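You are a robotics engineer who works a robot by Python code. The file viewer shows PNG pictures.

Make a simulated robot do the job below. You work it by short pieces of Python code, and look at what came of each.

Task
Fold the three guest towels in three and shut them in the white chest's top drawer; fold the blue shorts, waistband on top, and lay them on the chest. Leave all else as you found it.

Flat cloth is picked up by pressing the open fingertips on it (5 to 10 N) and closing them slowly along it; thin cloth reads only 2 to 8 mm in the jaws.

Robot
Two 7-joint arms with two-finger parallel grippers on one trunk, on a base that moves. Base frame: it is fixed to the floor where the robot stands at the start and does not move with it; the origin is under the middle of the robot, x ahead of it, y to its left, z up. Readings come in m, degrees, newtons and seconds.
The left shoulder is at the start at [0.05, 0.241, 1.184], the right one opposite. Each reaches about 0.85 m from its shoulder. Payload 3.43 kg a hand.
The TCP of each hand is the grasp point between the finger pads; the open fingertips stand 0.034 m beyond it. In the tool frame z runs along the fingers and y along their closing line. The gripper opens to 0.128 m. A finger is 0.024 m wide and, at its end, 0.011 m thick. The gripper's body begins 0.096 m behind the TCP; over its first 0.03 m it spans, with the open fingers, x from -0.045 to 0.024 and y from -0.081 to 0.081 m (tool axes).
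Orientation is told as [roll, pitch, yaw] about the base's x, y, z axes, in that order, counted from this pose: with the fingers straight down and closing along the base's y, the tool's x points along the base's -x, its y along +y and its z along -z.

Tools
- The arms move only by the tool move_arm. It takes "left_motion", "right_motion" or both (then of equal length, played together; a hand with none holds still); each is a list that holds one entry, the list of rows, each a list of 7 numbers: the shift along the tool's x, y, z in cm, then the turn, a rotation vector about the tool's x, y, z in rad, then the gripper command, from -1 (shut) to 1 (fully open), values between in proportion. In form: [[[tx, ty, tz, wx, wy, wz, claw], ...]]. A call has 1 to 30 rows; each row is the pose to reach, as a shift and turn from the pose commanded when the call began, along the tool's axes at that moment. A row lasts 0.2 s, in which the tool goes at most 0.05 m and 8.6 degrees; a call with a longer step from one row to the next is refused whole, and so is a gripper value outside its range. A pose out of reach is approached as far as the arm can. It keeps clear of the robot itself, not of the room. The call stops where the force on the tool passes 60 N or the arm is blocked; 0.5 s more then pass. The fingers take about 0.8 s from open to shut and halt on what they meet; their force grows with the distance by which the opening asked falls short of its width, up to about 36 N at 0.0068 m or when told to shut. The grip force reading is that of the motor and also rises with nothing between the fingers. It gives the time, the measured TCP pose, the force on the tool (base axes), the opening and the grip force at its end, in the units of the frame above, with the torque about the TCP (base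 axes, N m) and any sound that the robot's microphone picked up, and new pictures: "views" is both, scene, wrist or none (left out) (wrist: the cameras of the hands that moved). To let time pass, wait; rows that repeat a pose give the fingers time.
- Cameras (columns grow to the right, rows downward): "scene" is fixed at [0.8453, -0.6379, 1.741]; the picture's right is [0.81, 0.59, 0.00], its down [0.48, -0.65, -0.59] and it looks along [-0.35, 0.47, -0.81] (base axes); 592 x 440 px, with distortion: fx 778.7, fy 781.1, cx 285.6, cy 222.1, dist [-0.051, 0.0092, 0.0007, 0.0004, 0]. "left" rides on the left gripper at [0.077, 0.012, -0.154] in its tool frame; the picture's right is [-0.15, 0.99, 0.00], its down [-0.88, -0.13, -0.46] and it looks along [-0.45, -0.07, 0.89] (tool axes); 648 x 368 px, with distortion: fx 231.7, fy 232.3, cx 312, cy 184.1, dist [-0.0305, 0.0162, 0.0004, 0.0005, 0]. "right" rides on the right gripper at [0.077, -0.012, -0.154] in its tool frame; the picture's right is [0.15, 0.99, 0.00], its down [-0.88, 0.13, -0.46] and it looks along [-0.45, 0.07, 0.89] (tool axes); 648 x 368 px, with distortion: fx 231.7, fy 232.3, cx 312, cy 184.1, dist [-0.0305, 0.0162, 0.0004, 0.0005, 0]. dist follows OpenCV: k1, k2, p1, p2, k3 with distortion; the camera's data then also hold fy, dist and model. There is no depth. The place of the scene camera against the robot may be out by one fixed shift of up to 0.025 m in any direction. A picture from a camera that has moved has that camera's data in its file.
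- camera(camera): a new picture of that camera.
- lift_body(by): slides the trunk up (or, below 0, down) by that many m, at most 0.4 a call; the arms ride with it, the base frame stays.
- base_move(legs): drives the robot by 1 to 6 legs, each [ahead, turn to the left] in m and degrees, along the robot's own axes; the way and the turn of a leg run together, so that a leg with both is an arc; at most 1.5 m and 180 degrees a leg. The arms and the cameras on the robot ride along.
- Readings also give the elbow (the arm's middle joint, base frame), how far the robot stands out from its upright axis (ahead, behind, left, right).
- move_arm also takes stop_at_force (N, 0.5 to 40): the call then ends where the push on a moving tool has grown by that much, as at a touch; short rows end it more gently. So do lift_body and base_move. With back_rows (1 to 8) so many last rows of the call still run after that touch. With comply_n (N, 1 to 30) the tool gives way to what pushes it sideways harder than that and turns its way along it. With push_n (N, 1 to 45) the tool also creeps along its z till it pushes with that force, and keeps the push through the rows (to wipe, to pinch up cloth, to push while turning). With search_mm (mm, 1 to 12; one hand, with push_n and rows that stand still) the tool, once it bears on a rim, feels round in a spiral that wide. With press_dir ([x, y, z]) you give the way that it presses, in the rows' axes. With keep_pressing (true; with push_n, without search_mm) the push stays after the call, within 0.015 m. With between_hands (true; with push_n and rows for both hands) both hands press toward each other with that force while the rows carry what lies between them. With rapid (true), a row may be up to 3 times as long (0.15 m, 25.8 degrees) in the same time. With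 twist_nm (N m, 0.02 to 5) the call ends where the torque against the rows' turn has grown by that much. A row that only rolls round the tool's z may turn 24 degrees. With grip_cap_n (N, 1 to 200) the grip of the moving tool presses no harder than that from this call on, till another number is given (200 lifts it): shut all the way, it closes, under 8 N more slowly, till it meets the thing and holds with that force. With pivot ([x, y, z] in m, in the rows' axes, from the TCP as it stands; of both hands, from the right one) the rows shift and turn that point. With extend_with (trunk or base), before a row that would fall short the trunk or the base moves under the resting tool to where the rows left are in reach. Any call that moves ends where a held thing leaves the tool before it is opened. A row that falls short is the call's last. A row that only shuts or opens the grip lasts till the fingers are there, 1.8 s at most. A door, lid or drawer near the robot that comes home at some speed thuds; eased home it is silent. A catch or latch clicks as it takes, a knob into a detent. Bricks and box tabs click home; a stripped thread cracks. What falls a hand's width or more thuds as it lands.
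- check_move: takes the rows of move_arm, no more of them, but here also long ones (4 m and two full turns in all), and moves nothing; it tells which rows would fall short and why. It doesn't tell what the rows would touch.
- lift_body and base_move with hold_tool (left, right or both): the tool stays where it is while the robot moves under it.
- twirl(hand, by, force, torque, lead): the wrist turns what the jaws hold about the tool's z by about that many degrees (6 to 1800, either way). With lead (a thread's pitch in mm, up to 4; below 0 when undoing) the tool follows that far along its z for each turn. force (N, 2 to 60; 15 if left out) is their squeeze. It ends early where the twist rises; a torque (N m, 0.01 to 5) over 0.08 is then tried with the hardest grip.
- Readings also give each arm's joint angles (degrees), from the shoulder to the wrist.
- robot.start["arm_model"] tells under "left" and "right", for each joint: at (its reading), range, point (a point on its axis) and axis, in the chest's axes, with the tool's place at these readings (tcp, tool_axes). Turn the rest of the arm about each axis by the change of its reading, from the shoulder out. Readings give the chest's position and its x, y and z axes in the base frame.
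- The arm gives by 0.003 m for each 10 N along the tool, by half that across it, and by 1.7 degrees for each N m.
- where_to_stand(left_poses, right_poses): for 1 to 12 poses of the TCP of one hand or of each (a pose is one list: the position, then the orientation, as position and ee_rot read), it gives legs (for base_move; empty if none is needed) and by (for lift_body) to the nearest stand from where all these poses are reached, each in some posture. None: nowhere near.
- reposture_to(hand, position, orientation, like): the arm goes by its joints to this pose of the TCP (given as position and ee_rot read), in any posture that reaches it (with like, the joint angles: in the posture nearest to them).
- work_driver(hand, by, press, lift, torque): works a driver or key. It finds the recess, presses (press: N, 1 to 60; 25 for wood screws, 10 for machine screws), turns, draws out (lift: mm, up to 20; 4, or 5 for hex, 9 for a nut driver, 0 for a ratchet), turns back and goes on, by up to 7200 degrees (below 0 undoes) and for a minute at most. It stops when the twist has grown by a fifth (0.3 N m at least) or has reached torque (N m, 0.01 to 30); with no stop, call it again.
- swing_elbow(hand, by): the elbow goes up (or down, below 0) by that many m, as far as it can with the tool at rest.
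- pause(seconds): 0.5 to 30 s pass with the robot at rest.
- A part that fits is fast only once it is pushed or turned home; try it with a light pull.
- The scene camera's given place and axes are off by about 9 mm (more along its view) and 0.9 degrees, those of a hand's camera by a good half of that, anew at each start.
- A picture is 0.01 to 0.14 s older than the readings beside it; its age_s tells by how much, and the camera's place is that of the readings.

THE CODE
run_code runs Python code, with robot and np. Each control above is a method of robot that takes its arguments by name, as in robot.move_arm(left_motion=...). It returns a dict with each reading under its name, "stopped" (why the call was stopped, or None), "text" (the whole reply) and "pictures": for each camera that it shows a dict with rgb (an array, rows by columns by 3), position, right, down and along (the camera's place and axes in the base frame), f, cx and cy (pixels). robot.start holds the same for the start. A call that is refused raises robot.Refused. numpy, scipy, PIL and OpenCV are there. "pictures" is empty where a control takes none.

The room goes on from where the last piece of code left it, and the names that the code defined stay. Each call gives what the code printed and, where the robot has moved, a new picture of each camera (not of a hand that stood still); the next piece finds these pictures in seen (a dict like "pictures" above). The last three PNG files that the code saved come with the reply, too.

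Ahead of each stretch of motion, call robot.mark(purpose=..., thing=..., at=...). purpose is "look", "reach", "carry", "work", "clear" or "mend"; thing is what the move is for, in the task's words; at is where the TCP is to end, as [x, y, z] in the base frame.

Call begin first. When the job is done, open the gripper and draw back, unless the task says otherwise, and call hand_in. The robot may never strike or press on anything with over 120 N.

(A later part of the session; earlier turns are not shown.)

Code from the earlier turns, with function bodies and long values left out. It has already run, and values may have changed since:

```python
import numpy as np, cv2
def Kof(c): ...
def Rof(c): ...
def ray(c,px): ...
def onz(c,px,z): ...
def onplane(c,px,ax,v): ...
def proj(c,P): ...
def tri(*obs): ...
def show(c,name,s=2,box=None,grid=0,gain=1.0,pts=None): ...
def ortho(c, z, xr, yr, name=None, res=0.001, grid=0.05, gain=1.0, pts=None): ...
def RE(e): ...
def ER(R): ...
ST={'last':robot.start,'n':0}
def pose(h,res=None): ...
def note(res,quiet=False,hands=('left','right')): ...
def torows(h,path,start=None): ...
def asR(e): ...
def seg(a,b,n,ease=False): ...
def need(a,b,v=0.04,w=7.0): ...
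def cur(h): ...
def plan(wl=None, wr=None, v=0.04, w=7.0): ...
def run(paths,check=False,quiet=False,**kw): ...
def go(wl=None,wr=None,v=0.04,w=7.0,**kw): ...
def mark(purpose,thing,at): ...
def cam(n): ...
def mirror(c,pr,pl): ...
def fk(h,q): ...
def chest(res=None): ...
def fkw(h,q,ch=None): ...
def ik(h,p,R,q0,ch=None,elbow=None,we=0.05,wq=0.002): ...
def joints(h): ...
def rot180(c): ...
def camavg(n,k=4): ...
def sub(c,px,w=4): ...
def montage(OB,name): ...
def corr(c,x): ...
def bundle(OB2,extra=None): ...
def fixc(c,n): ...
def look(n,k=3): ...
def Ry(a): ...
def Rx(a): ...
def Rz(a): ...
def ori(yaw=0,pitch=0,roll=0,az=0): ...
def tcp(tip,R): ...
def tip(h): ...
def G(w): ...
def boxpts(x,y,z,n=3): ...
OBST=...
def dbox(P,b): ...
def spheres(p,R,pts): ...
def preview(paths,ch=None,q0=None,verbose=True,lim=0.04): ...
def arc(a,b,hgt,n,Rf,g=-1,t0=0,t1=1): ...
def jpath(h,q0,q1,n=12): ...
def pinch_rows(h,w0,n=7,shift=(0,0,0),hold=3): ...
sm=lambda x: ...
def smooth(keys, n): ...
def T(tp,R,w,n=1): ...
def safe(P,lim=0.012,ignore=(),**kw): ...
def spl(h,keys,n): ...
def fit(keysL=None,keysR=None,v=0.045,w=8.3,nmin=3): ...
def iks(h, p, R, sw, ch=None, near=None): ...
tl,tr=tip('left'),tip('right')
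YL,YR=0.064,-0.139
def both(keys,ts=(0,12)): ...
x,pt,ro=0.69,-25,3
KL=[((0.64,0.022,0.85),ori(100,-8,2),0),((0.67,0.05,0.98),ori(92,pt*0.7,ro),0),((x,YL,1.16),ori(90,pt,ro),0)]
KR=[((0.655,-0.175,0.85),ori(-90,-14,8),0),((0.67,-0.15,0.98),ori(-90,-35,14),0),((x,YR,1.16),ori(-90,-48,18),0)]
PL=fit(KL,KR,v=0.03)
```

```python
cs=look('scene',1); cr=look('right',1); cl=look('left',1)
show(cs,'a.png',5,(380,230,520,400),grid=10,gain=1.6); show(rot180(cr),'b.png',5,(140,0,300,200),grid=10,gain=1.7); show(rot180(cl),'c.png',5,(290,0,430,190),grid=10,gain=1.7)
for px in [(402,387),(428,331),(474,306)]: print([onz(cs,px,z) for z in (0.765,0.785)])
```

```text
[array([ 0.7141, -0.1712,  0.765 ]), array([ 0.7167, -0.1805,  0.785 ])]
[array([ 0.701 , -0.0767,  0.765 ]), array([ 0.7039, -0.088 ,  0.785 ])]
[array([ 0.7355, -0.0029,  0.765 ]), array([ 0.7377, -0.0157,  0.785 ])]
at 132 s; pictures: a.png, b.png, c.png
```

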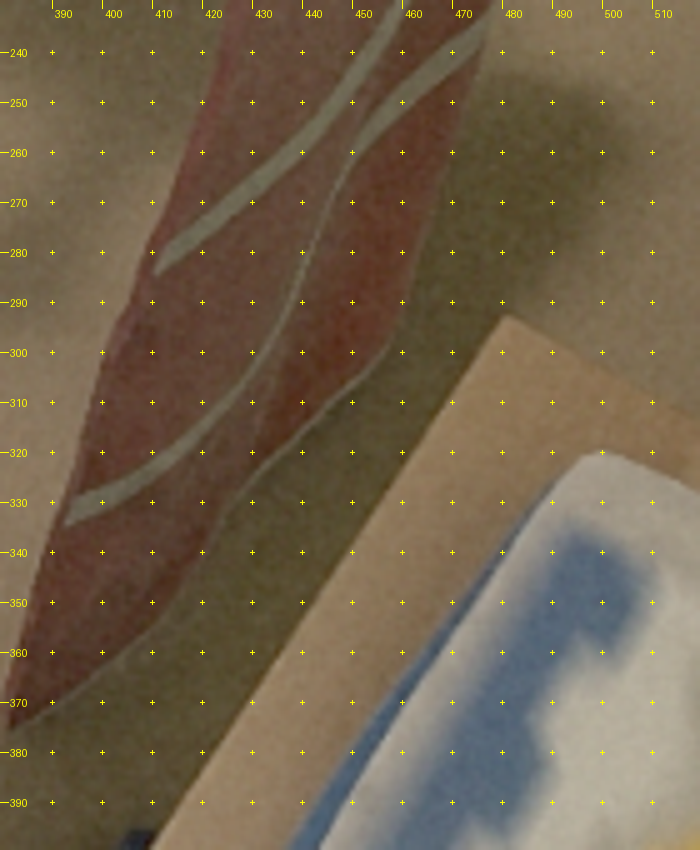

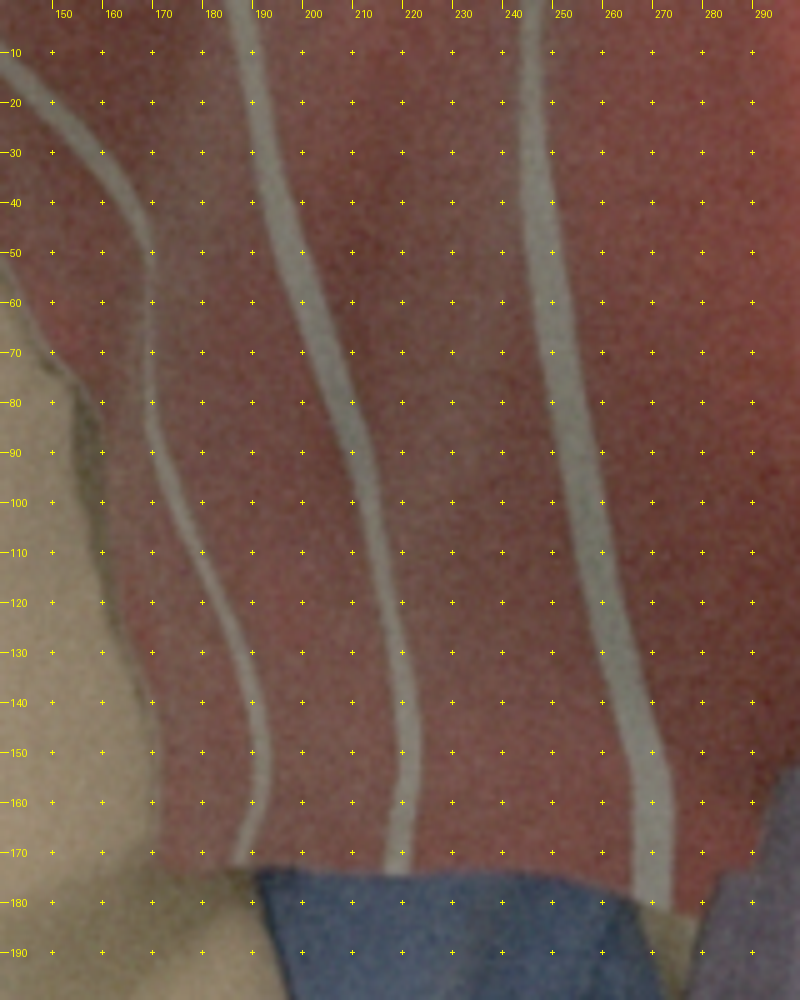

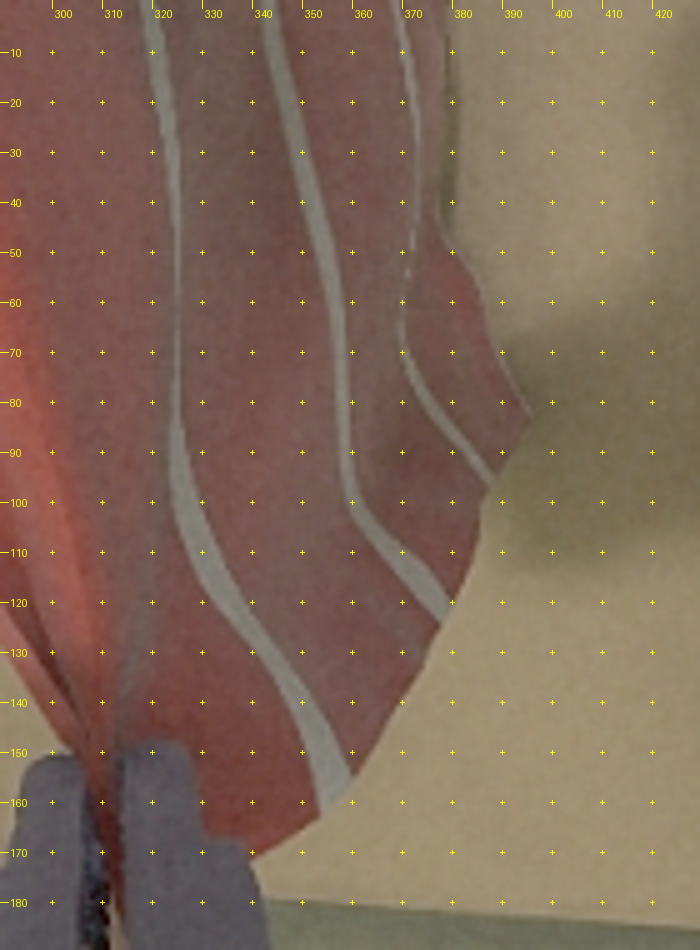

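```python
YL,YR=0.004,-0.199
def both(keys,rl=0,rr=12):
    return [((x,YL,z),ori(90,pl_,rl),0) for x,z,pl_,pr_ in keys],[((x,YR,z),ori(-90,pr_,rr),0) for x,z,pl_,pr_ in keys]
Pa=fit(*both([(0.705,1.165,-25,-45)]),v=0.015)
Pb=None
if safe(Pa):
    mark('work','the red guest towel',Pa['right'][-1][0]); r=run(Pa)
    Pb=fit(*both([(0.64,1.125,-20,-35),(0.585,1.085,-12,-24),(0.515,1.0,0,-5)]),v=0.018)
    if safe(Pb,lim=0.025):
        mark('work','the red guest towel',Pb['right'][-1][0]); r=run(Pb); print(joints('left'),joints('right'))
        cs=look('scene',1); ortho(cs,0.765,(0.42,0.76),(-0.32,0.12),'a.png',res=0.0005,gain=1.4)
```

```text
left n 5 ikerr 0.0000 {} qend [ 132.   43. -109.   88.  -77.   84.  -48.] elb [0.37 0.19 1.34]
right n 5 ikerr 0.0000 {} qend [ 120.   11.  -94.   92. -104.   76.    1.] elb [ 0.45 -0.53  1.34]
OK
t 135.1 stopped: None
  left [0.6898, 0.0041, 1.196] [-25.4, 0.1, 90.0] F [-0.5, -1.5, -1.3] w 0.0043 gf 35.6 el [0.364, 0.191, 1.338]
  right [0.6808, -0.2042, 1.1879] [45.1, 12.5, -90.1] F [-3.2, 3.6, 2.1] w 0.0055 gf 4.4 el [0.446, -0.533, 1.334]
  > left joints allow a turn about the tool's z of: [120.0, -230.0]
  > right joints allow a turn about the tool's z of: [200.0, -170.0]
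  > stops so far: 1
left n 16 ikerr 0.0000 {'wallL': (0.024, 'elb', 15)} qend [ 128.   58. -118.  119.  -70.   86.  -34.] elb [0.33 0.24 1.29]
right n 16 ikerr 0.0000 {} qend [105.  15. -91. 106. -80.  77.   1.] elb [ 0.47 -0.55  1.26]
NOT OK
at 136 s; pictures: scene, right, left
```

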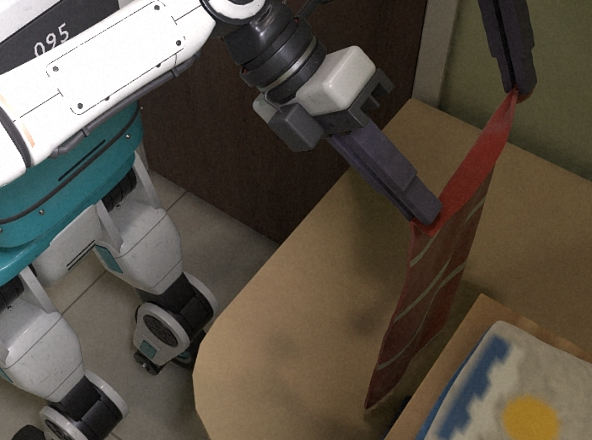

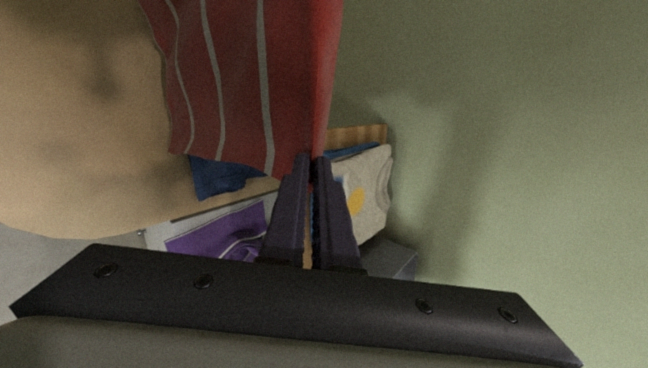

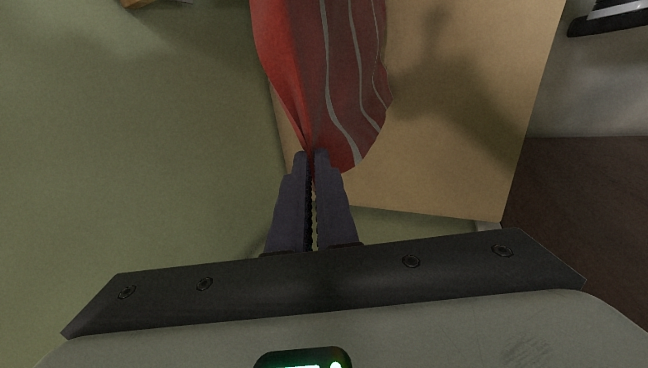

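```python
OBST['wallL']=((-1,0.348,0),(1.1,0.5,2.5)); OBST['frame']=((0.42,0.333,0),(0.52,0.5,2.5))
Pb=fit(*both([(0.64,1.125,-16,-35),(0.585,1.085,-6,-24),(0.515,1.0,10,-5)]),v=0.018)
if safe(Pb,lim=0.025):
    mark('work','the red guest towel',Pb['right'][-1][0]); r=run(Pb); print(joints('left'),joints('right'))
    cs=look('scene',1); ortho(cs,0.765,(0.42,0.76),(-0.32,0.12),'a.png',res=0.0005,gain=1.4)
```

```text
left n 16 ikerr 0.0000 {} qend [ 124.   52. -118.  109.  -63.   91.  -39.] elb [0.36 0.22 1.29]
right n 16 ikerr 0.0000 {} qend [105.  15. -91. 106. -80.  77.   1.] elb [ 0.47 -0.55  1.26]
OK
t 140.0 stopped: None
  left [0.5202, 0.0047, 1.0333] [9.7, 0.2, 89.8] F [-0.1, -2.1, -1.9] w 0.0043 gf 36.4 el [0.358, 0.227, 1.287]
  right [0.5122, -0.2065, 1.0332] [5.0, 11.7, -89.8] F [-0.9, 2.3, 1.1] w 0.0055 gf 3.7 el [0.472, -0.554, 1.262]
  > left joints allow a turn about the tool's z of: [130.0, -220.0]
  > right joints allow a turn about the tool's z of: [230.0, -170.0]
  > stops so far: 1
[ 124.1   52.8 -117.   109.3  -63.2   90.8  -39.2] [105.4  15.2 -90.6 105.8 -79.8  77.6   0.9]
at 140 s; pictures: scene, right, left, a.png
```

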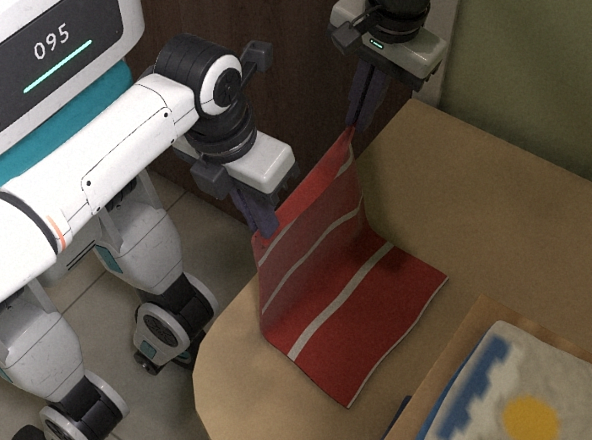

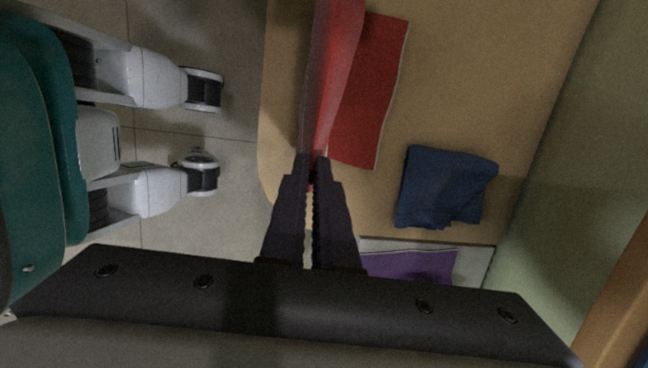

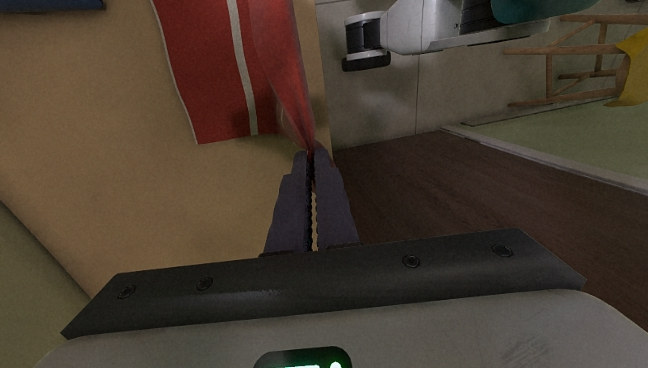

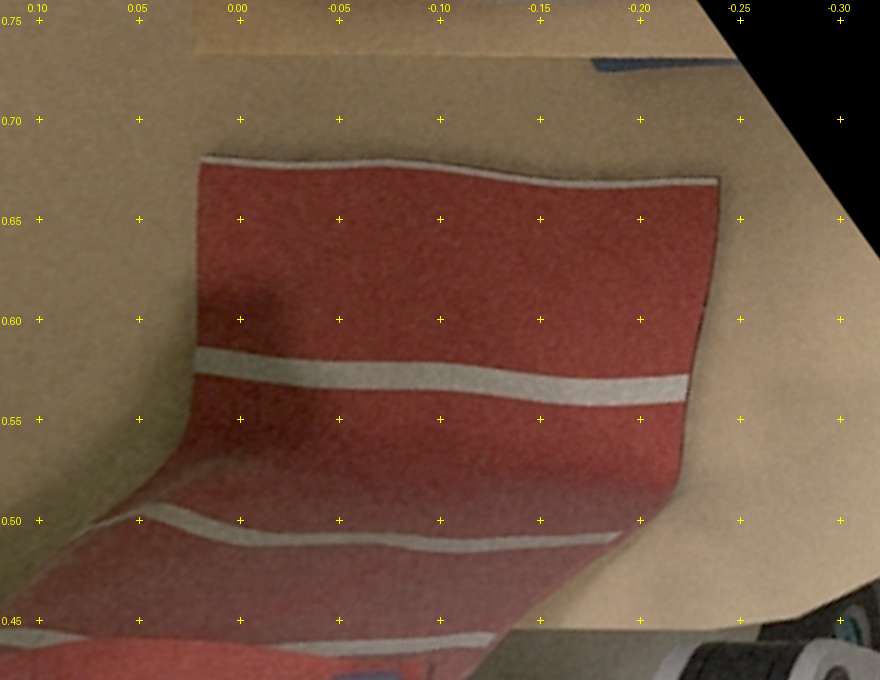

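```python
YL,YR=0.068,-0.135
KL=[((0.62,0.01,1.11),ori(90,-12,0),0),((0.70,0.04,1.165),ori(90,-24,2),0),((0.745,YL,1.168),ori(90,-30,3),0)]
KR=[((0.62,-0.193,1.11),ori(-90,-28,12),0),((0.70,-0.163,1.165),ori(-90,-44,15),0),((0.745,YR,1.168),ori(-90,-50,18),0)]
Pa=fit(KL,KR,v=0.025)
if safe(Pa,lim=0.025):
    mark('mend','the red guest towel',Pa['right'][-1][0]); r=run(Pa)
    Pb=fit(*both([(0.705,1.145,-22,-42),(0.63,1.085,-8,-28),(0.56,1.0,10,-8)],3,16),v=0.018)
    if safe(Pb,lim=0.025):
        mark('work','the red guest towel',Pb['right'][-1][0]); r=run(Pb); print(joints('left'),joints('right'))
        cs=look('scene',1); ortho(cs,0.765,(0.42,0.78),(-0.28,0.16),'a.png',res=0.0005,gain=1.4)
```

```text
left n 15 ikerr 0.0000 {} qend [ 131.   47. -112.   83.  -83.   80.  -57.] elb [0.36 0.2  1.32]
right n 15 ikerr 0.0000 {} qend [ 117.    1.  -95.   80. -111.   69.    5.] elb [ 0.46 -0.48  1.32]
OK
t 144.3 stopped: None
  left [0.7294, 0.0666, 1.1962] [-29.5, -3.2, 89.9] F [0.3, -1.1, -1.4] w 0.0043 gf 36.0 el [0.363, 0.202, 1.324]
  right [0.7195, -0.1423, 1.1891] [49.9, 18.0, -89.9] F [-3.0, 3.4, 0.8] w 0.0035 gf 35.9 el [0.456, -0.478, 1.322]
  > left joints allow a turn about the tool's z of: [110.0, -230.0]
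  > right joints allow a turn about the tool's z of: [200.0, -180.0]
  > stops so far: 1
left n 17 ikerr 0.0000 {} qend [ 122.   53. -119.   97.  -67.   96.  -51.] elb [0.36 0.23 1.28]
right n 17 ikerr 0.0000 {} qend [103.   6. -90.  93. -85.  74.  -2.] elb [ 0.48 -0.51  1.25]
OK
t 148.8 stopped: None
  left [0.5659, 0.0653, 1.0333] [10.0, -2.8, 90.0] F [-0.2, -1.4, 0.1] w 0.0043 gf 36.4 el [0.361, 0.227, 1.281]
  right [0.5546, -0.1437, 1.0324] [8.0, 16.0, -90.4] F [-0.5, 1.9, 2.7] w 0.0035 gf 35.6 el [0.482, -0.506, 1.251]
  > left joints allow a turn about the tool's z of: [120.0, -230.0]
  > right joints allow a turn about the tool's z of: [210.0, -170.0]
  > stops so far: 1
[ 122.5   52.6 -119.1   96.5  -67.2   95.3  -51. ] [103.1   6.1 -90.5  92.8 -84.3  74.   -1.3]
at 149 s; pictures: scene, right, left, a.png
```

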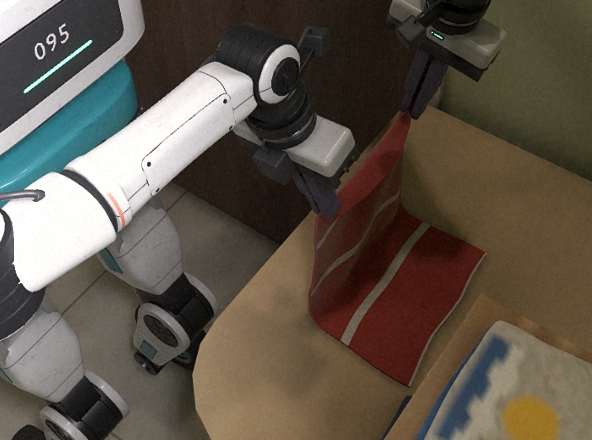

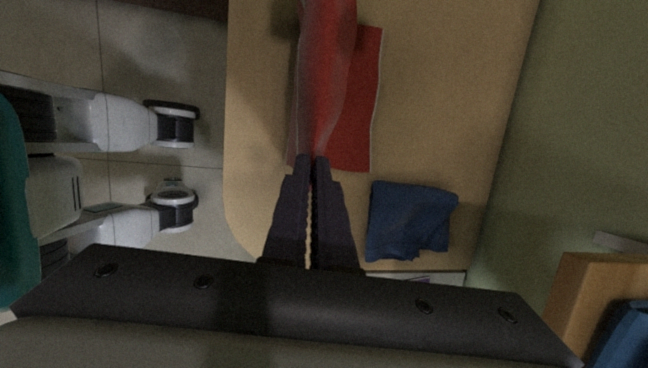

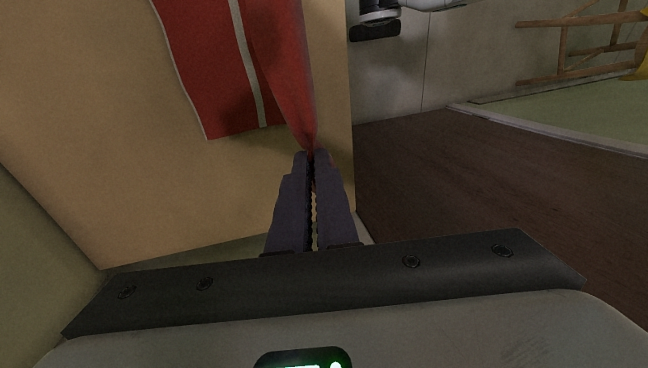

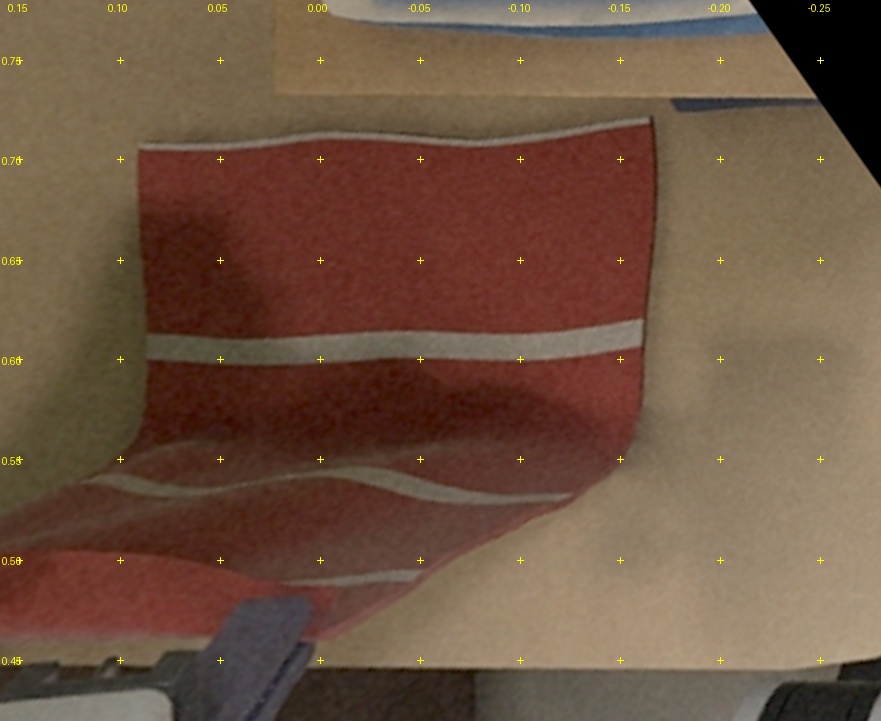

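```python
Pc=fit(*both([(0.495,0.935,20,5),(0.467,0.888,25,12),(0.487,0.83,25,15),(0.53,0.783,25,15)],3,16),v=0.02)
if safe(Pc,lim=0.02):
    mark('work','the red guest towel',Pc['right'][-1][0]); r=run(Pc); print(joints('left'),joints('right'))
    cs,cl,cr=look('scene',2),look('left',2),look('right',3); ortho(cs,0.768,(0.40,0.78),(-0.28,0.16),'a.png',res=0.0005,gain=1.4)
```

```text
left n 19 ikerr 0.0000 {'wallL': (0.04, 'elb', 9), 'frame': (0.042, 'elb', 11)} qend [  94.   42. -126.   81.  -69.   80.  -58.] elb [0.43 0.19 1.19]
right n 19 ikerr 0.0000 {} qend [ 76.   0. -99.  68. -79.  69. -29.] elb [ 0.48 -0.47  1.1 ]
OK
t 154.2 stopped: None
  left [0.5446, 0.067, 0.8137] [25.0, -3.0, 90.0] F [-0.4, -2.2, -1.5] w 0.0043 gf 35.8 el [0.422, 0.191, 1.178]
  right [0.5394, -0.1438, 0.8143] [-14.9, 16.1, -89.6] F [-1.6, 2.7, 2.3] w 0.0035 gf 35.7 el [0.479, -0.473, 1.103]
  > left joints allow a turn about the tool's z of: [110.0, -230.0]
  > right joints allow a turn about the tool's z of: [230.0, -140.0]
  > stops so far: 1
[  91.7   43.5 -122.4   80.9  -71.    81.9  -57.7] [ 75.9   0.1 -98.1  67.8 -79.2  69.  -29.3]
at 154 s; pictures: scene, right, left, a.png
```

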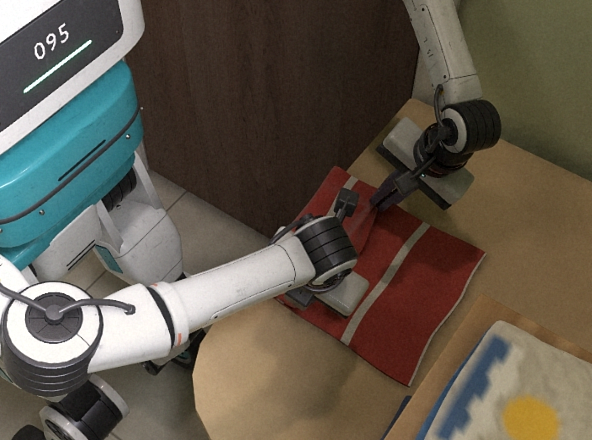

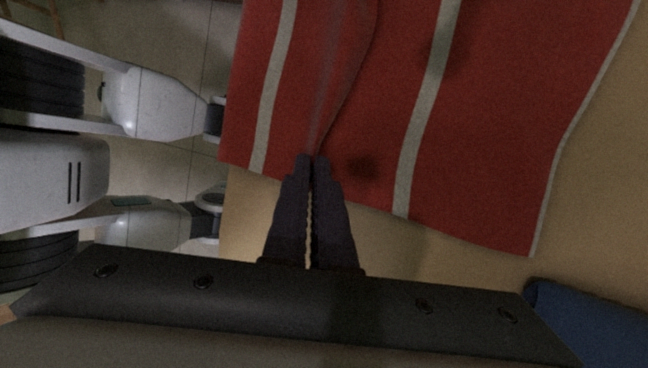

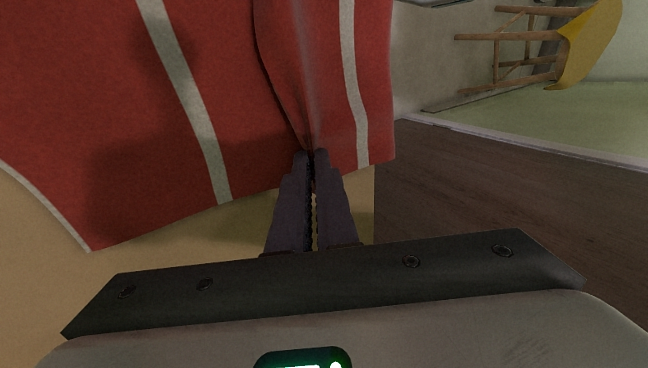

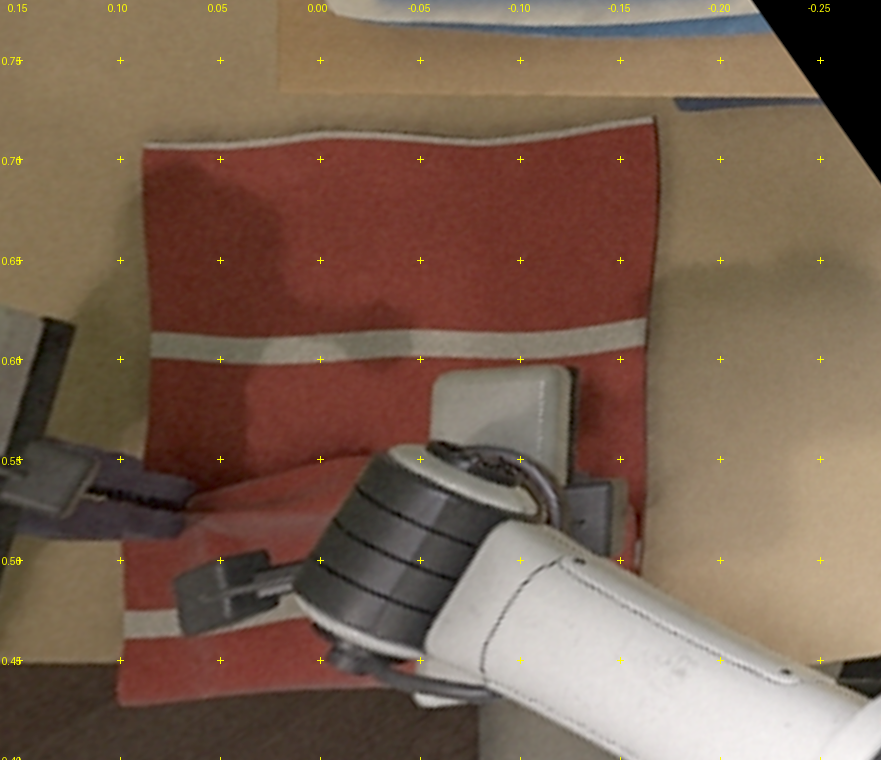

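```python
RL=ori(90,0,0); RR=ori(-90,-2,11)
aL=np.array((0.681,0.068,0.7622)); aR=np.array((0.691,-0.146,0.7645))
P1=plan([T((0.535,YL,0.787),ori(90,22,3),0.03,3),T((0.585,YL,0.787),ori(90,12,2),0.035,3)],[T((0.535,YR,0.787),ori(-90,13,16),0.03,3),T((0.585,YR,0.787),ori(-90,6,14),0.035,3)])
P2={h:smooth([(P1[h][-1][0]+0.034*P1[h][-1][1][:,2],P1[h][-1][1],P1[h][-1][2]),(a+[-0.045,0,0.045],R,G(0.044)),(a+[0,0,0.028],R,G(0.044))],6) for h,a,R in (('left',aL,RL),('right',aR,RR))}
P={h:P1[h]+P2[h] for h in P1}
ext={h:P[h]+seg(P[h][-1],(tcp(a,R),R,P[h][-1][2]),3) for h,a,R in (('left',aL,RL),('right',aR,RR))}
if safe(ext):
    mark('reach','the red guest towel',ext['right'][-1][0]); r=run(P)
    cs,cl,cr=look('scene',2),look('left',2),look('right',3); ortho(cs,0.768,(0.40,0.78),(-0.28,0.16),'a.png',res=0.0005,gain=1.4)
```

```text
left n 15 ikerr 0.0000 {} qend [  89.   40. -118.   69.  -80.   63.  -62.] elb [0.43 0.18 1.17]
right n 15 ikerr 0.0000 {'shelf': (0.016, 'wr', 12)} qend [ 76. -16. -99.  29. -85.  66. -47.] elb [ 0.46 -0.39  1.11]
OK
t 157.1 stopped: None
  left [0.6809, 0.0673, 0.8245] [0.1, -0.3, 90.3] F [-0.9, 0.5, -0.7] w 0.0437 gf 0.0 el [0.431, 0.18, 1.181]
  right [0.6896, -0.1536, 0.8259] [1.9, 11.0, -90.0] F [-0.9, 2.2, 0.1] w 0.0437 gf 0.1 el [0.472, -0.404, 1.121]
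  > left joints allow a turn about the tool's z of: [110.0, -240.0]
  > right joints allow a turn about the tool's z of: [210.0, -130.0]
  > stops so far: 1
at 157 s; pictures: scene, right, left, a.png
```

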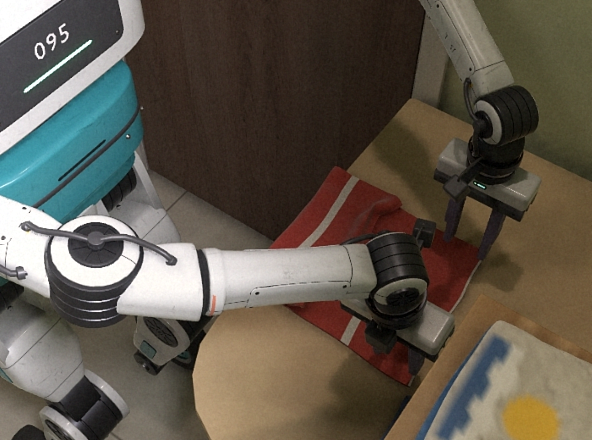

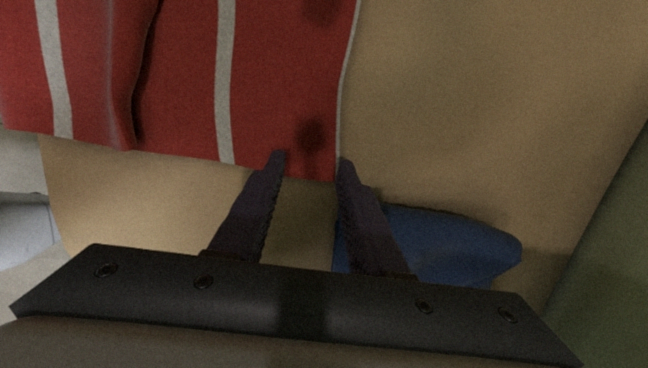

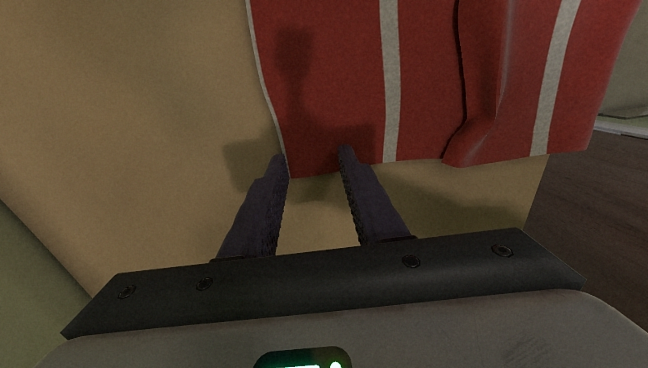

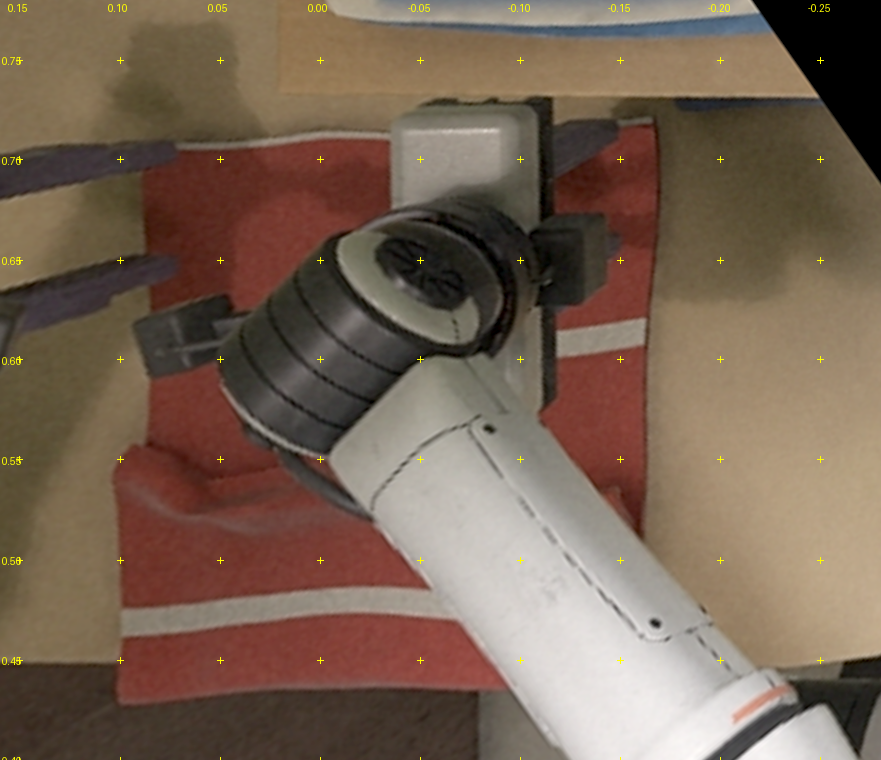

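```python
show(rot180(cl),'a.png',5,(400,0,600,190),gain=1.5); show(rot180(cr),'b.png',5,(0,0,200,190),gain=1.5)
a1=rot180(cl); print(tri((cs,(402,203)),(a1,(443,160))))
```

```text
(array([0.5607, 0.0877, 0.7796]), [0.0004, 0.0004])
at 157 s; pictures: a.png, b.png
```

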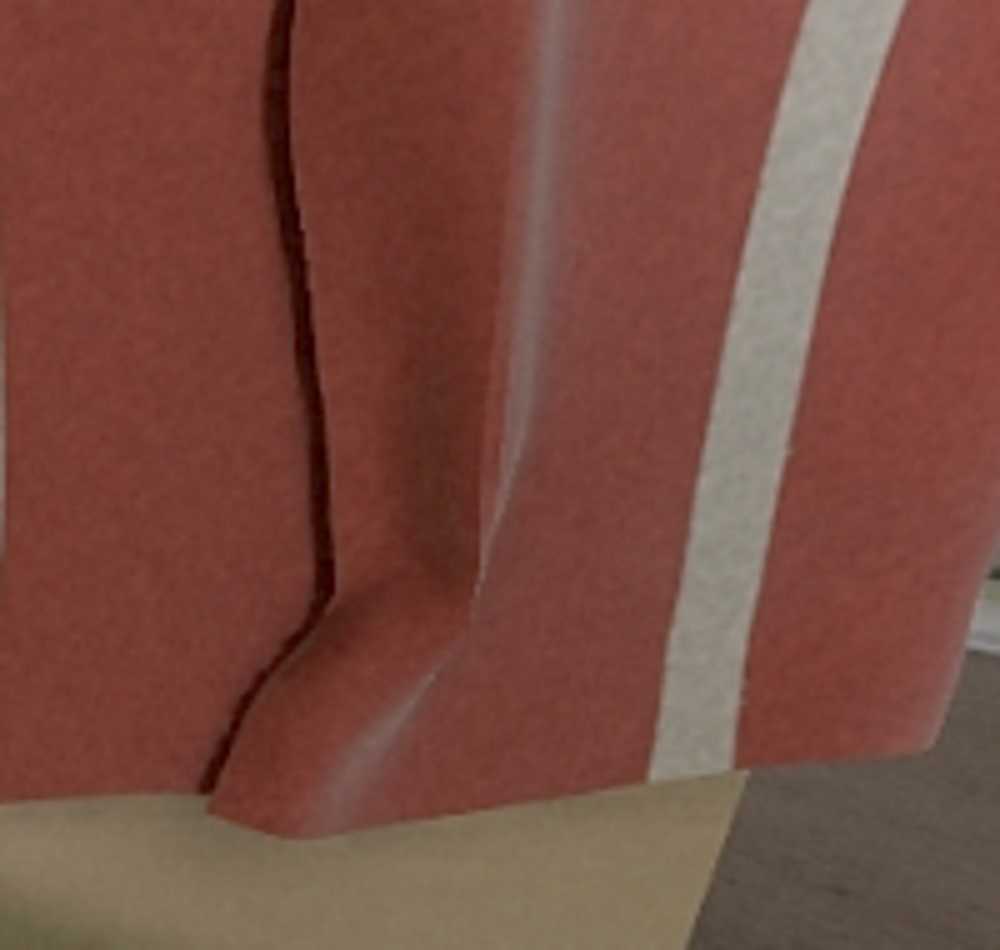

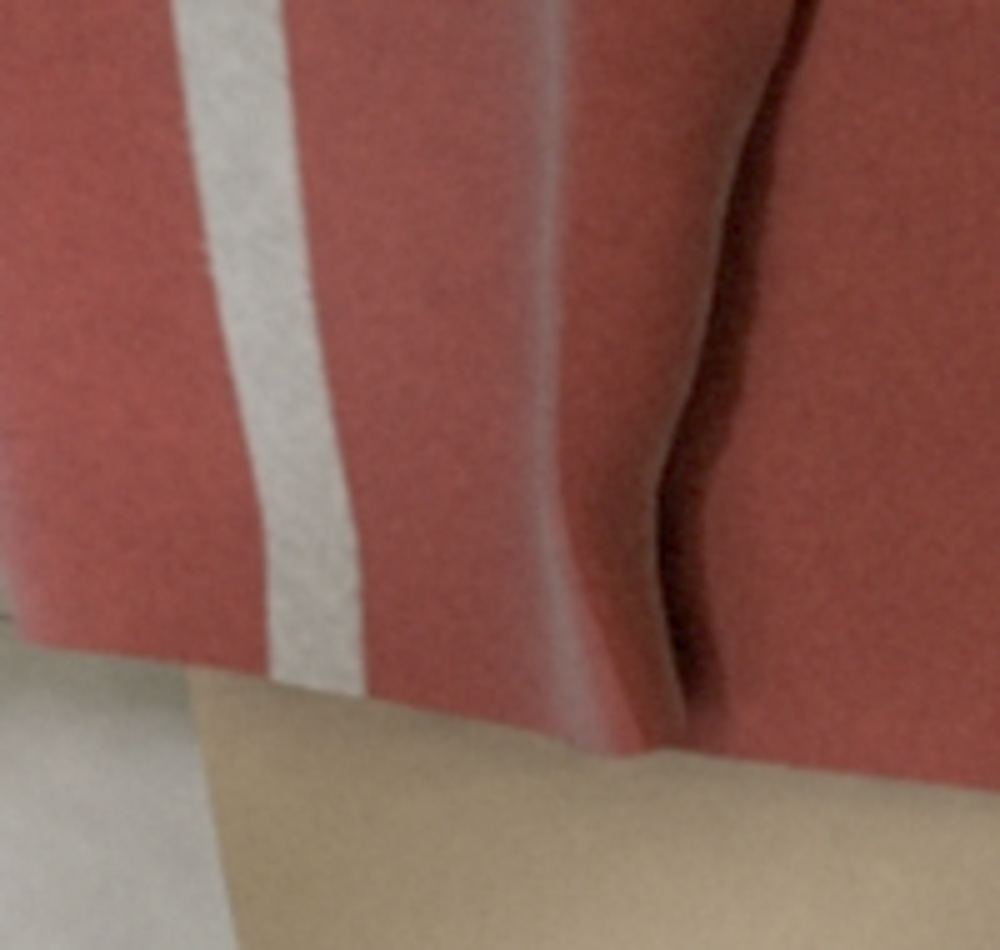

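```python
def press(tg,w,f0=None,fmin=5.5,fmax=12,quiet=False):
    # tg: {hand:(tip,R)}; lower onto the cloth, then trim the depth once by the force reading
    f0=f0 or {h:ST['last'][h+'_ft_force'][2] for h in tg}
    W={h:[T(np.array(a)+[0,0,0.006],R,w[h],2),T(a,R,w[h],2),T(a,R,w[h],2)] for h,(a,R) in tg.items()}
    r=run(plan(W.get('left'),W.get('right'),v=0.03))
    F={h:r[h+'_ft_force'][2]-f0[h] for h in tg}; print('press',F,{h:tip(h) for h in tg})
    return {h:float(np.clip(-(7.5-F[h])*0.00035,-0.004,0.003)) for h in tg}
def pinch(w,dz,shift,n=7):
    P={}
    for h in w:
        p,R=pose(h); d=np.array([0,0,dz[h]])
        P[h]=[(p+d,R,G(w[h]))]+[(a+d,b,g) for a,b,g in pinch_rows(h,w[h],n=n,shift=shift[h],hold=2)]
    return run(P)
w={'left':0.044,'right':0.044}
dz=press({'left':(aL,RL),'right':(aR,RR)},w); print(dz)
r=pinch(w,dz,{'left':(-0.012,0,0),'right':(-0.012,0,0)})
```

```text
t 158.3 stopped: None
  left [0.6811, 0.0693, 0.7983] [-0.3, 0.0, 89.8] F [-0.9, -0.3, 2.6] w 0.0437 gf 0.3 el [0.434, 0.176, 1.17]
  right [0.6903, -0.1524, 0.7995] [2.1, 11.0, -90.0] F [-0.1, 1.9, 5.9] w 0.0437 gf 0.0 el [0.464, -0.389, 1.106]
  > left joints allow a turn about the tool's z of: [110.0, -240.0]
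  > right joints allow a turn about the tool's z of: [220.0, -120.0]
  > stops so far: 1
press {'left': 3.3, 'right': 5.800000000000001} {'left': array([0.6813, 0.0693, 0.7643]), 'right': array([ 0.6915, -0.1459,  0.7661])}
{'left': -0.00147, 'right': -0.0005949999999999997}
t 160.8 stopped: None
  left [0.6721, 0.0684, 0.7982] [-0.8, 0.1, 89.7] F [2.6, -0.5, 2.8] w 0.0062 gf 5.4 el [0.428, 0.184, 1.173]
  right [0.6796, -0.1526, 0.7989] [2.4, 10.9, -90.2] F [1.9, 1.7, 6.3] w 0.0055 gf 6.2 el [0.47, -0.408, 1.108]
  > left joints allow a turn about the tool's z of: [110.0, -240.0]
  > right joints allow a turn about the tool's z of: [210.0, -130.0]
  > stops so far: 1
at 161 s; pictures: scene, right, left
```

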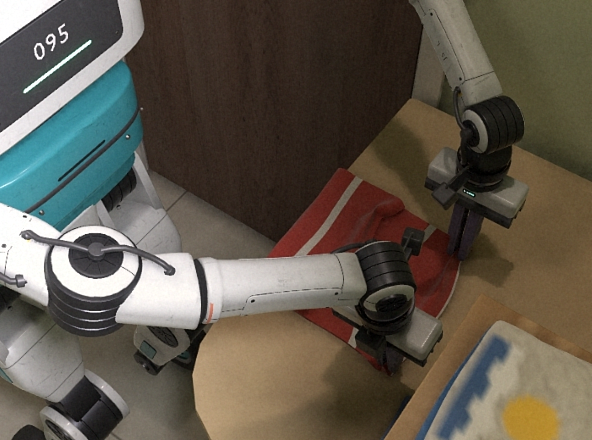

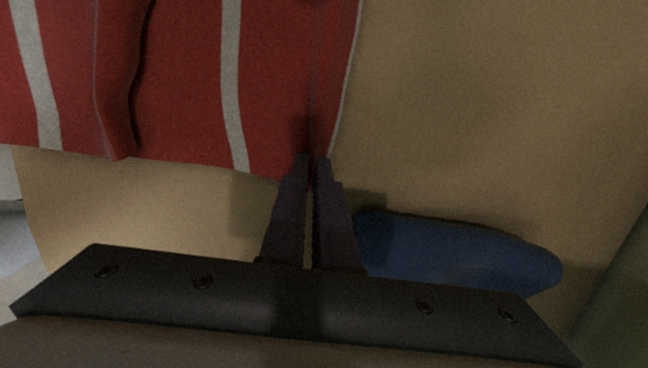

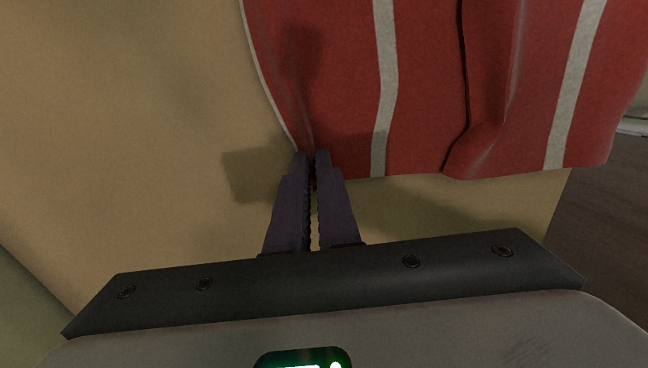

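```python
tl,tr=tip('left'),tip('right')
Rl2=ori(90,12,3); Rr2=ori(-90,0,16)
P={'left':arc(tl,(0.492,0.069,0.785),0.078,16,lambda t:ori(90,12*t,3*t)),'right':arc(tr,(0.495,-0.141,0.787),0.078,16,lambda t:ori(-90,-2-8*np.sin(np.pi*t)+2*t,11+5*t))}
if safe(P,lim=0.015):
    mark('work','the red guest towel',P['right'][-1][0]); r=run(P)
    cs,cl,cr=look('scene',2),look('left',2),look('right',3); ortho(cs,0.775,(0.40,0.70),(-0.25,0.16),'a.png',res=0.0005,gain=1.4)
```

```text
left n 16 ikerr 0.0000 {'wallL': (0.031, 'elb', 12), 'handle': (0.046, 'elb', 15), 'frame': (0.037, 'elb', 14)} qend [  99.   57. -127.  108.  -86.   71.  -43.] elb [0.37 0.24 1.2 ]
right n 16 ikerr 0.0000 {'shelf': (0.035, 'wr', 0)} qend [  82.    6. -106.   96. -101.   58.    2.] elb [ 0.49 -0.5   1.13]
OK
t 164.5 stopped: None
  left [0.4967, 0.068, 0.8165] [13.0, -3.1, 89.9] F [-0.9, -0.8, -1.6] w 0.0055 gf 4.2 el [0.365, 0.245, 1.189]
  right [0.4939, -0.1502, 0.8186] [-0.3, 16.2, -90.1] F [-0.5, 1.5, 2.2] w 0.0051 gf 4.7 el [0.487, -0.502, 1.137]
  > left joints allow a turn about the tool's z of: [130.0, -210.0]
  > right joints allow a turn about the tool's z of: [210.0, -170.0]
  > stops so far: 1
at 164 s; pictures: scene, right, left, a.png
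```

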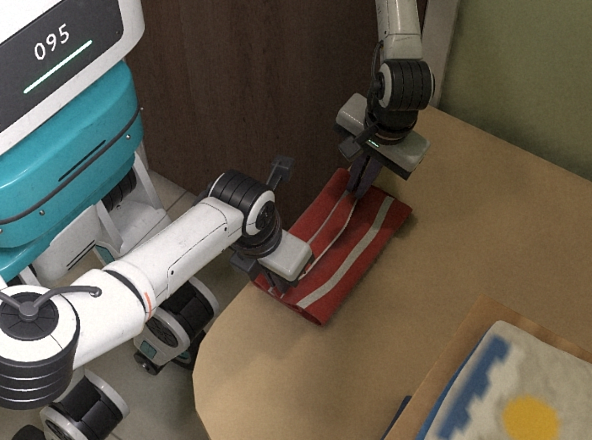

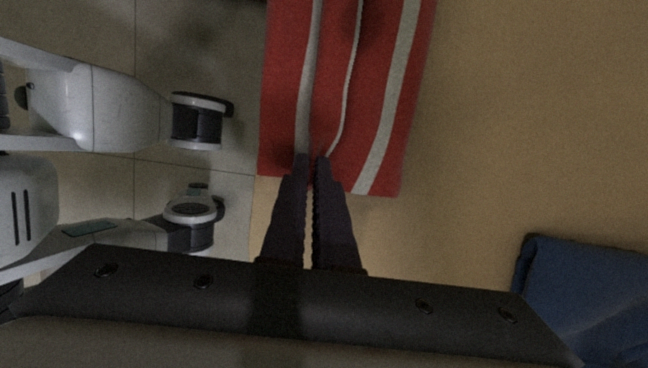

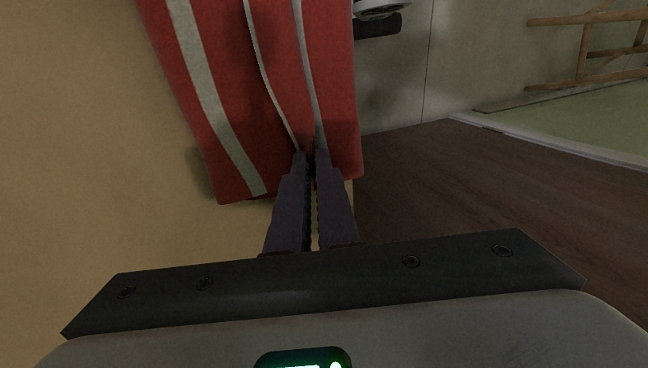

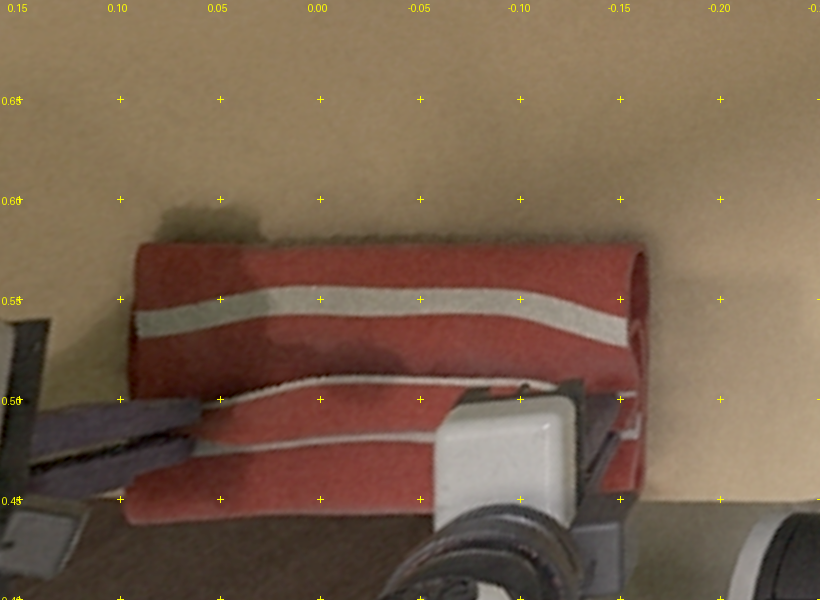

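```python
Rl3=ori(90,20,5); Rr3=ori(-90,6,16)
wl=[T((0.474,0.069,0.789),Rl2,0.035,3),T((0.472,0.069,0.789),Rl2,0.035,1),T((0.422,0.069,0.790),Rl3,0.035,5),T((0.45,0.066,0.85),ori(90,18,5),0.04,3)]
wr=[T((0.477,-0.141,0.786),Rr2,0.035,3),T((0.475,-0.141,0.786),Rr2,0.035,1),T((0.425,-0.141,0.786),Rr3,0.035,5),T((0.45,-0.17,0.85),ori(-90,4,14),0.04,3)]
P=plan(wl,wr)
if safe(P,lim=0.015):
    mark('clear','the red guest towel',P['right'][-1][0]); r=run(P)
    cs,cl,cr=look('scene',2),look('left',2),look('right',3); ortho(cs,0.775,(0.40,0.70),(-0.25,0.16),'a.png',res=0.0005,gain=1.4)
```

```text
left n 12 ikerr 0.0000 {'wallL': (0.025, 'elb', 10), 'handle': (0.034, 'elb', 8), 'frame': (0.036, 'elb', 0)} qend [ 104.   61. -122.  115.  -81.   85.  -39.] elb [0.35 0.25 1.21]
right n 12 ikerr 0.0000 {} qend [  90.   10. -102.  108.  -92.   64.    6.] elb [ 0.49 -0.53  1.17]
OK
t 167.7 stopped: None
  left [0.4597, 0.063, 0.8827] [17.8, -4.6, 90.3] F [-0.1, -0.1, -1.3] w 0.0406 gf 0.0 el [0.342, 0.259, 1.2001]
  right [0.4524, -0.1778, 0.8837] [-4.0, 13.8, -89.9] F [-1.8, 1.7, 1.5] w 0.0402 gf 0.0 el [0.488, -0.526, 1.179]
  > left joints allow a turn about the tool's z of: [130.0, -210.0]
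  > right joints allow a turn about the tool's z of: [160.0, -170.0]
  > stops so far: 1
at 168 s; pictures: scene, right, left, a.png
```

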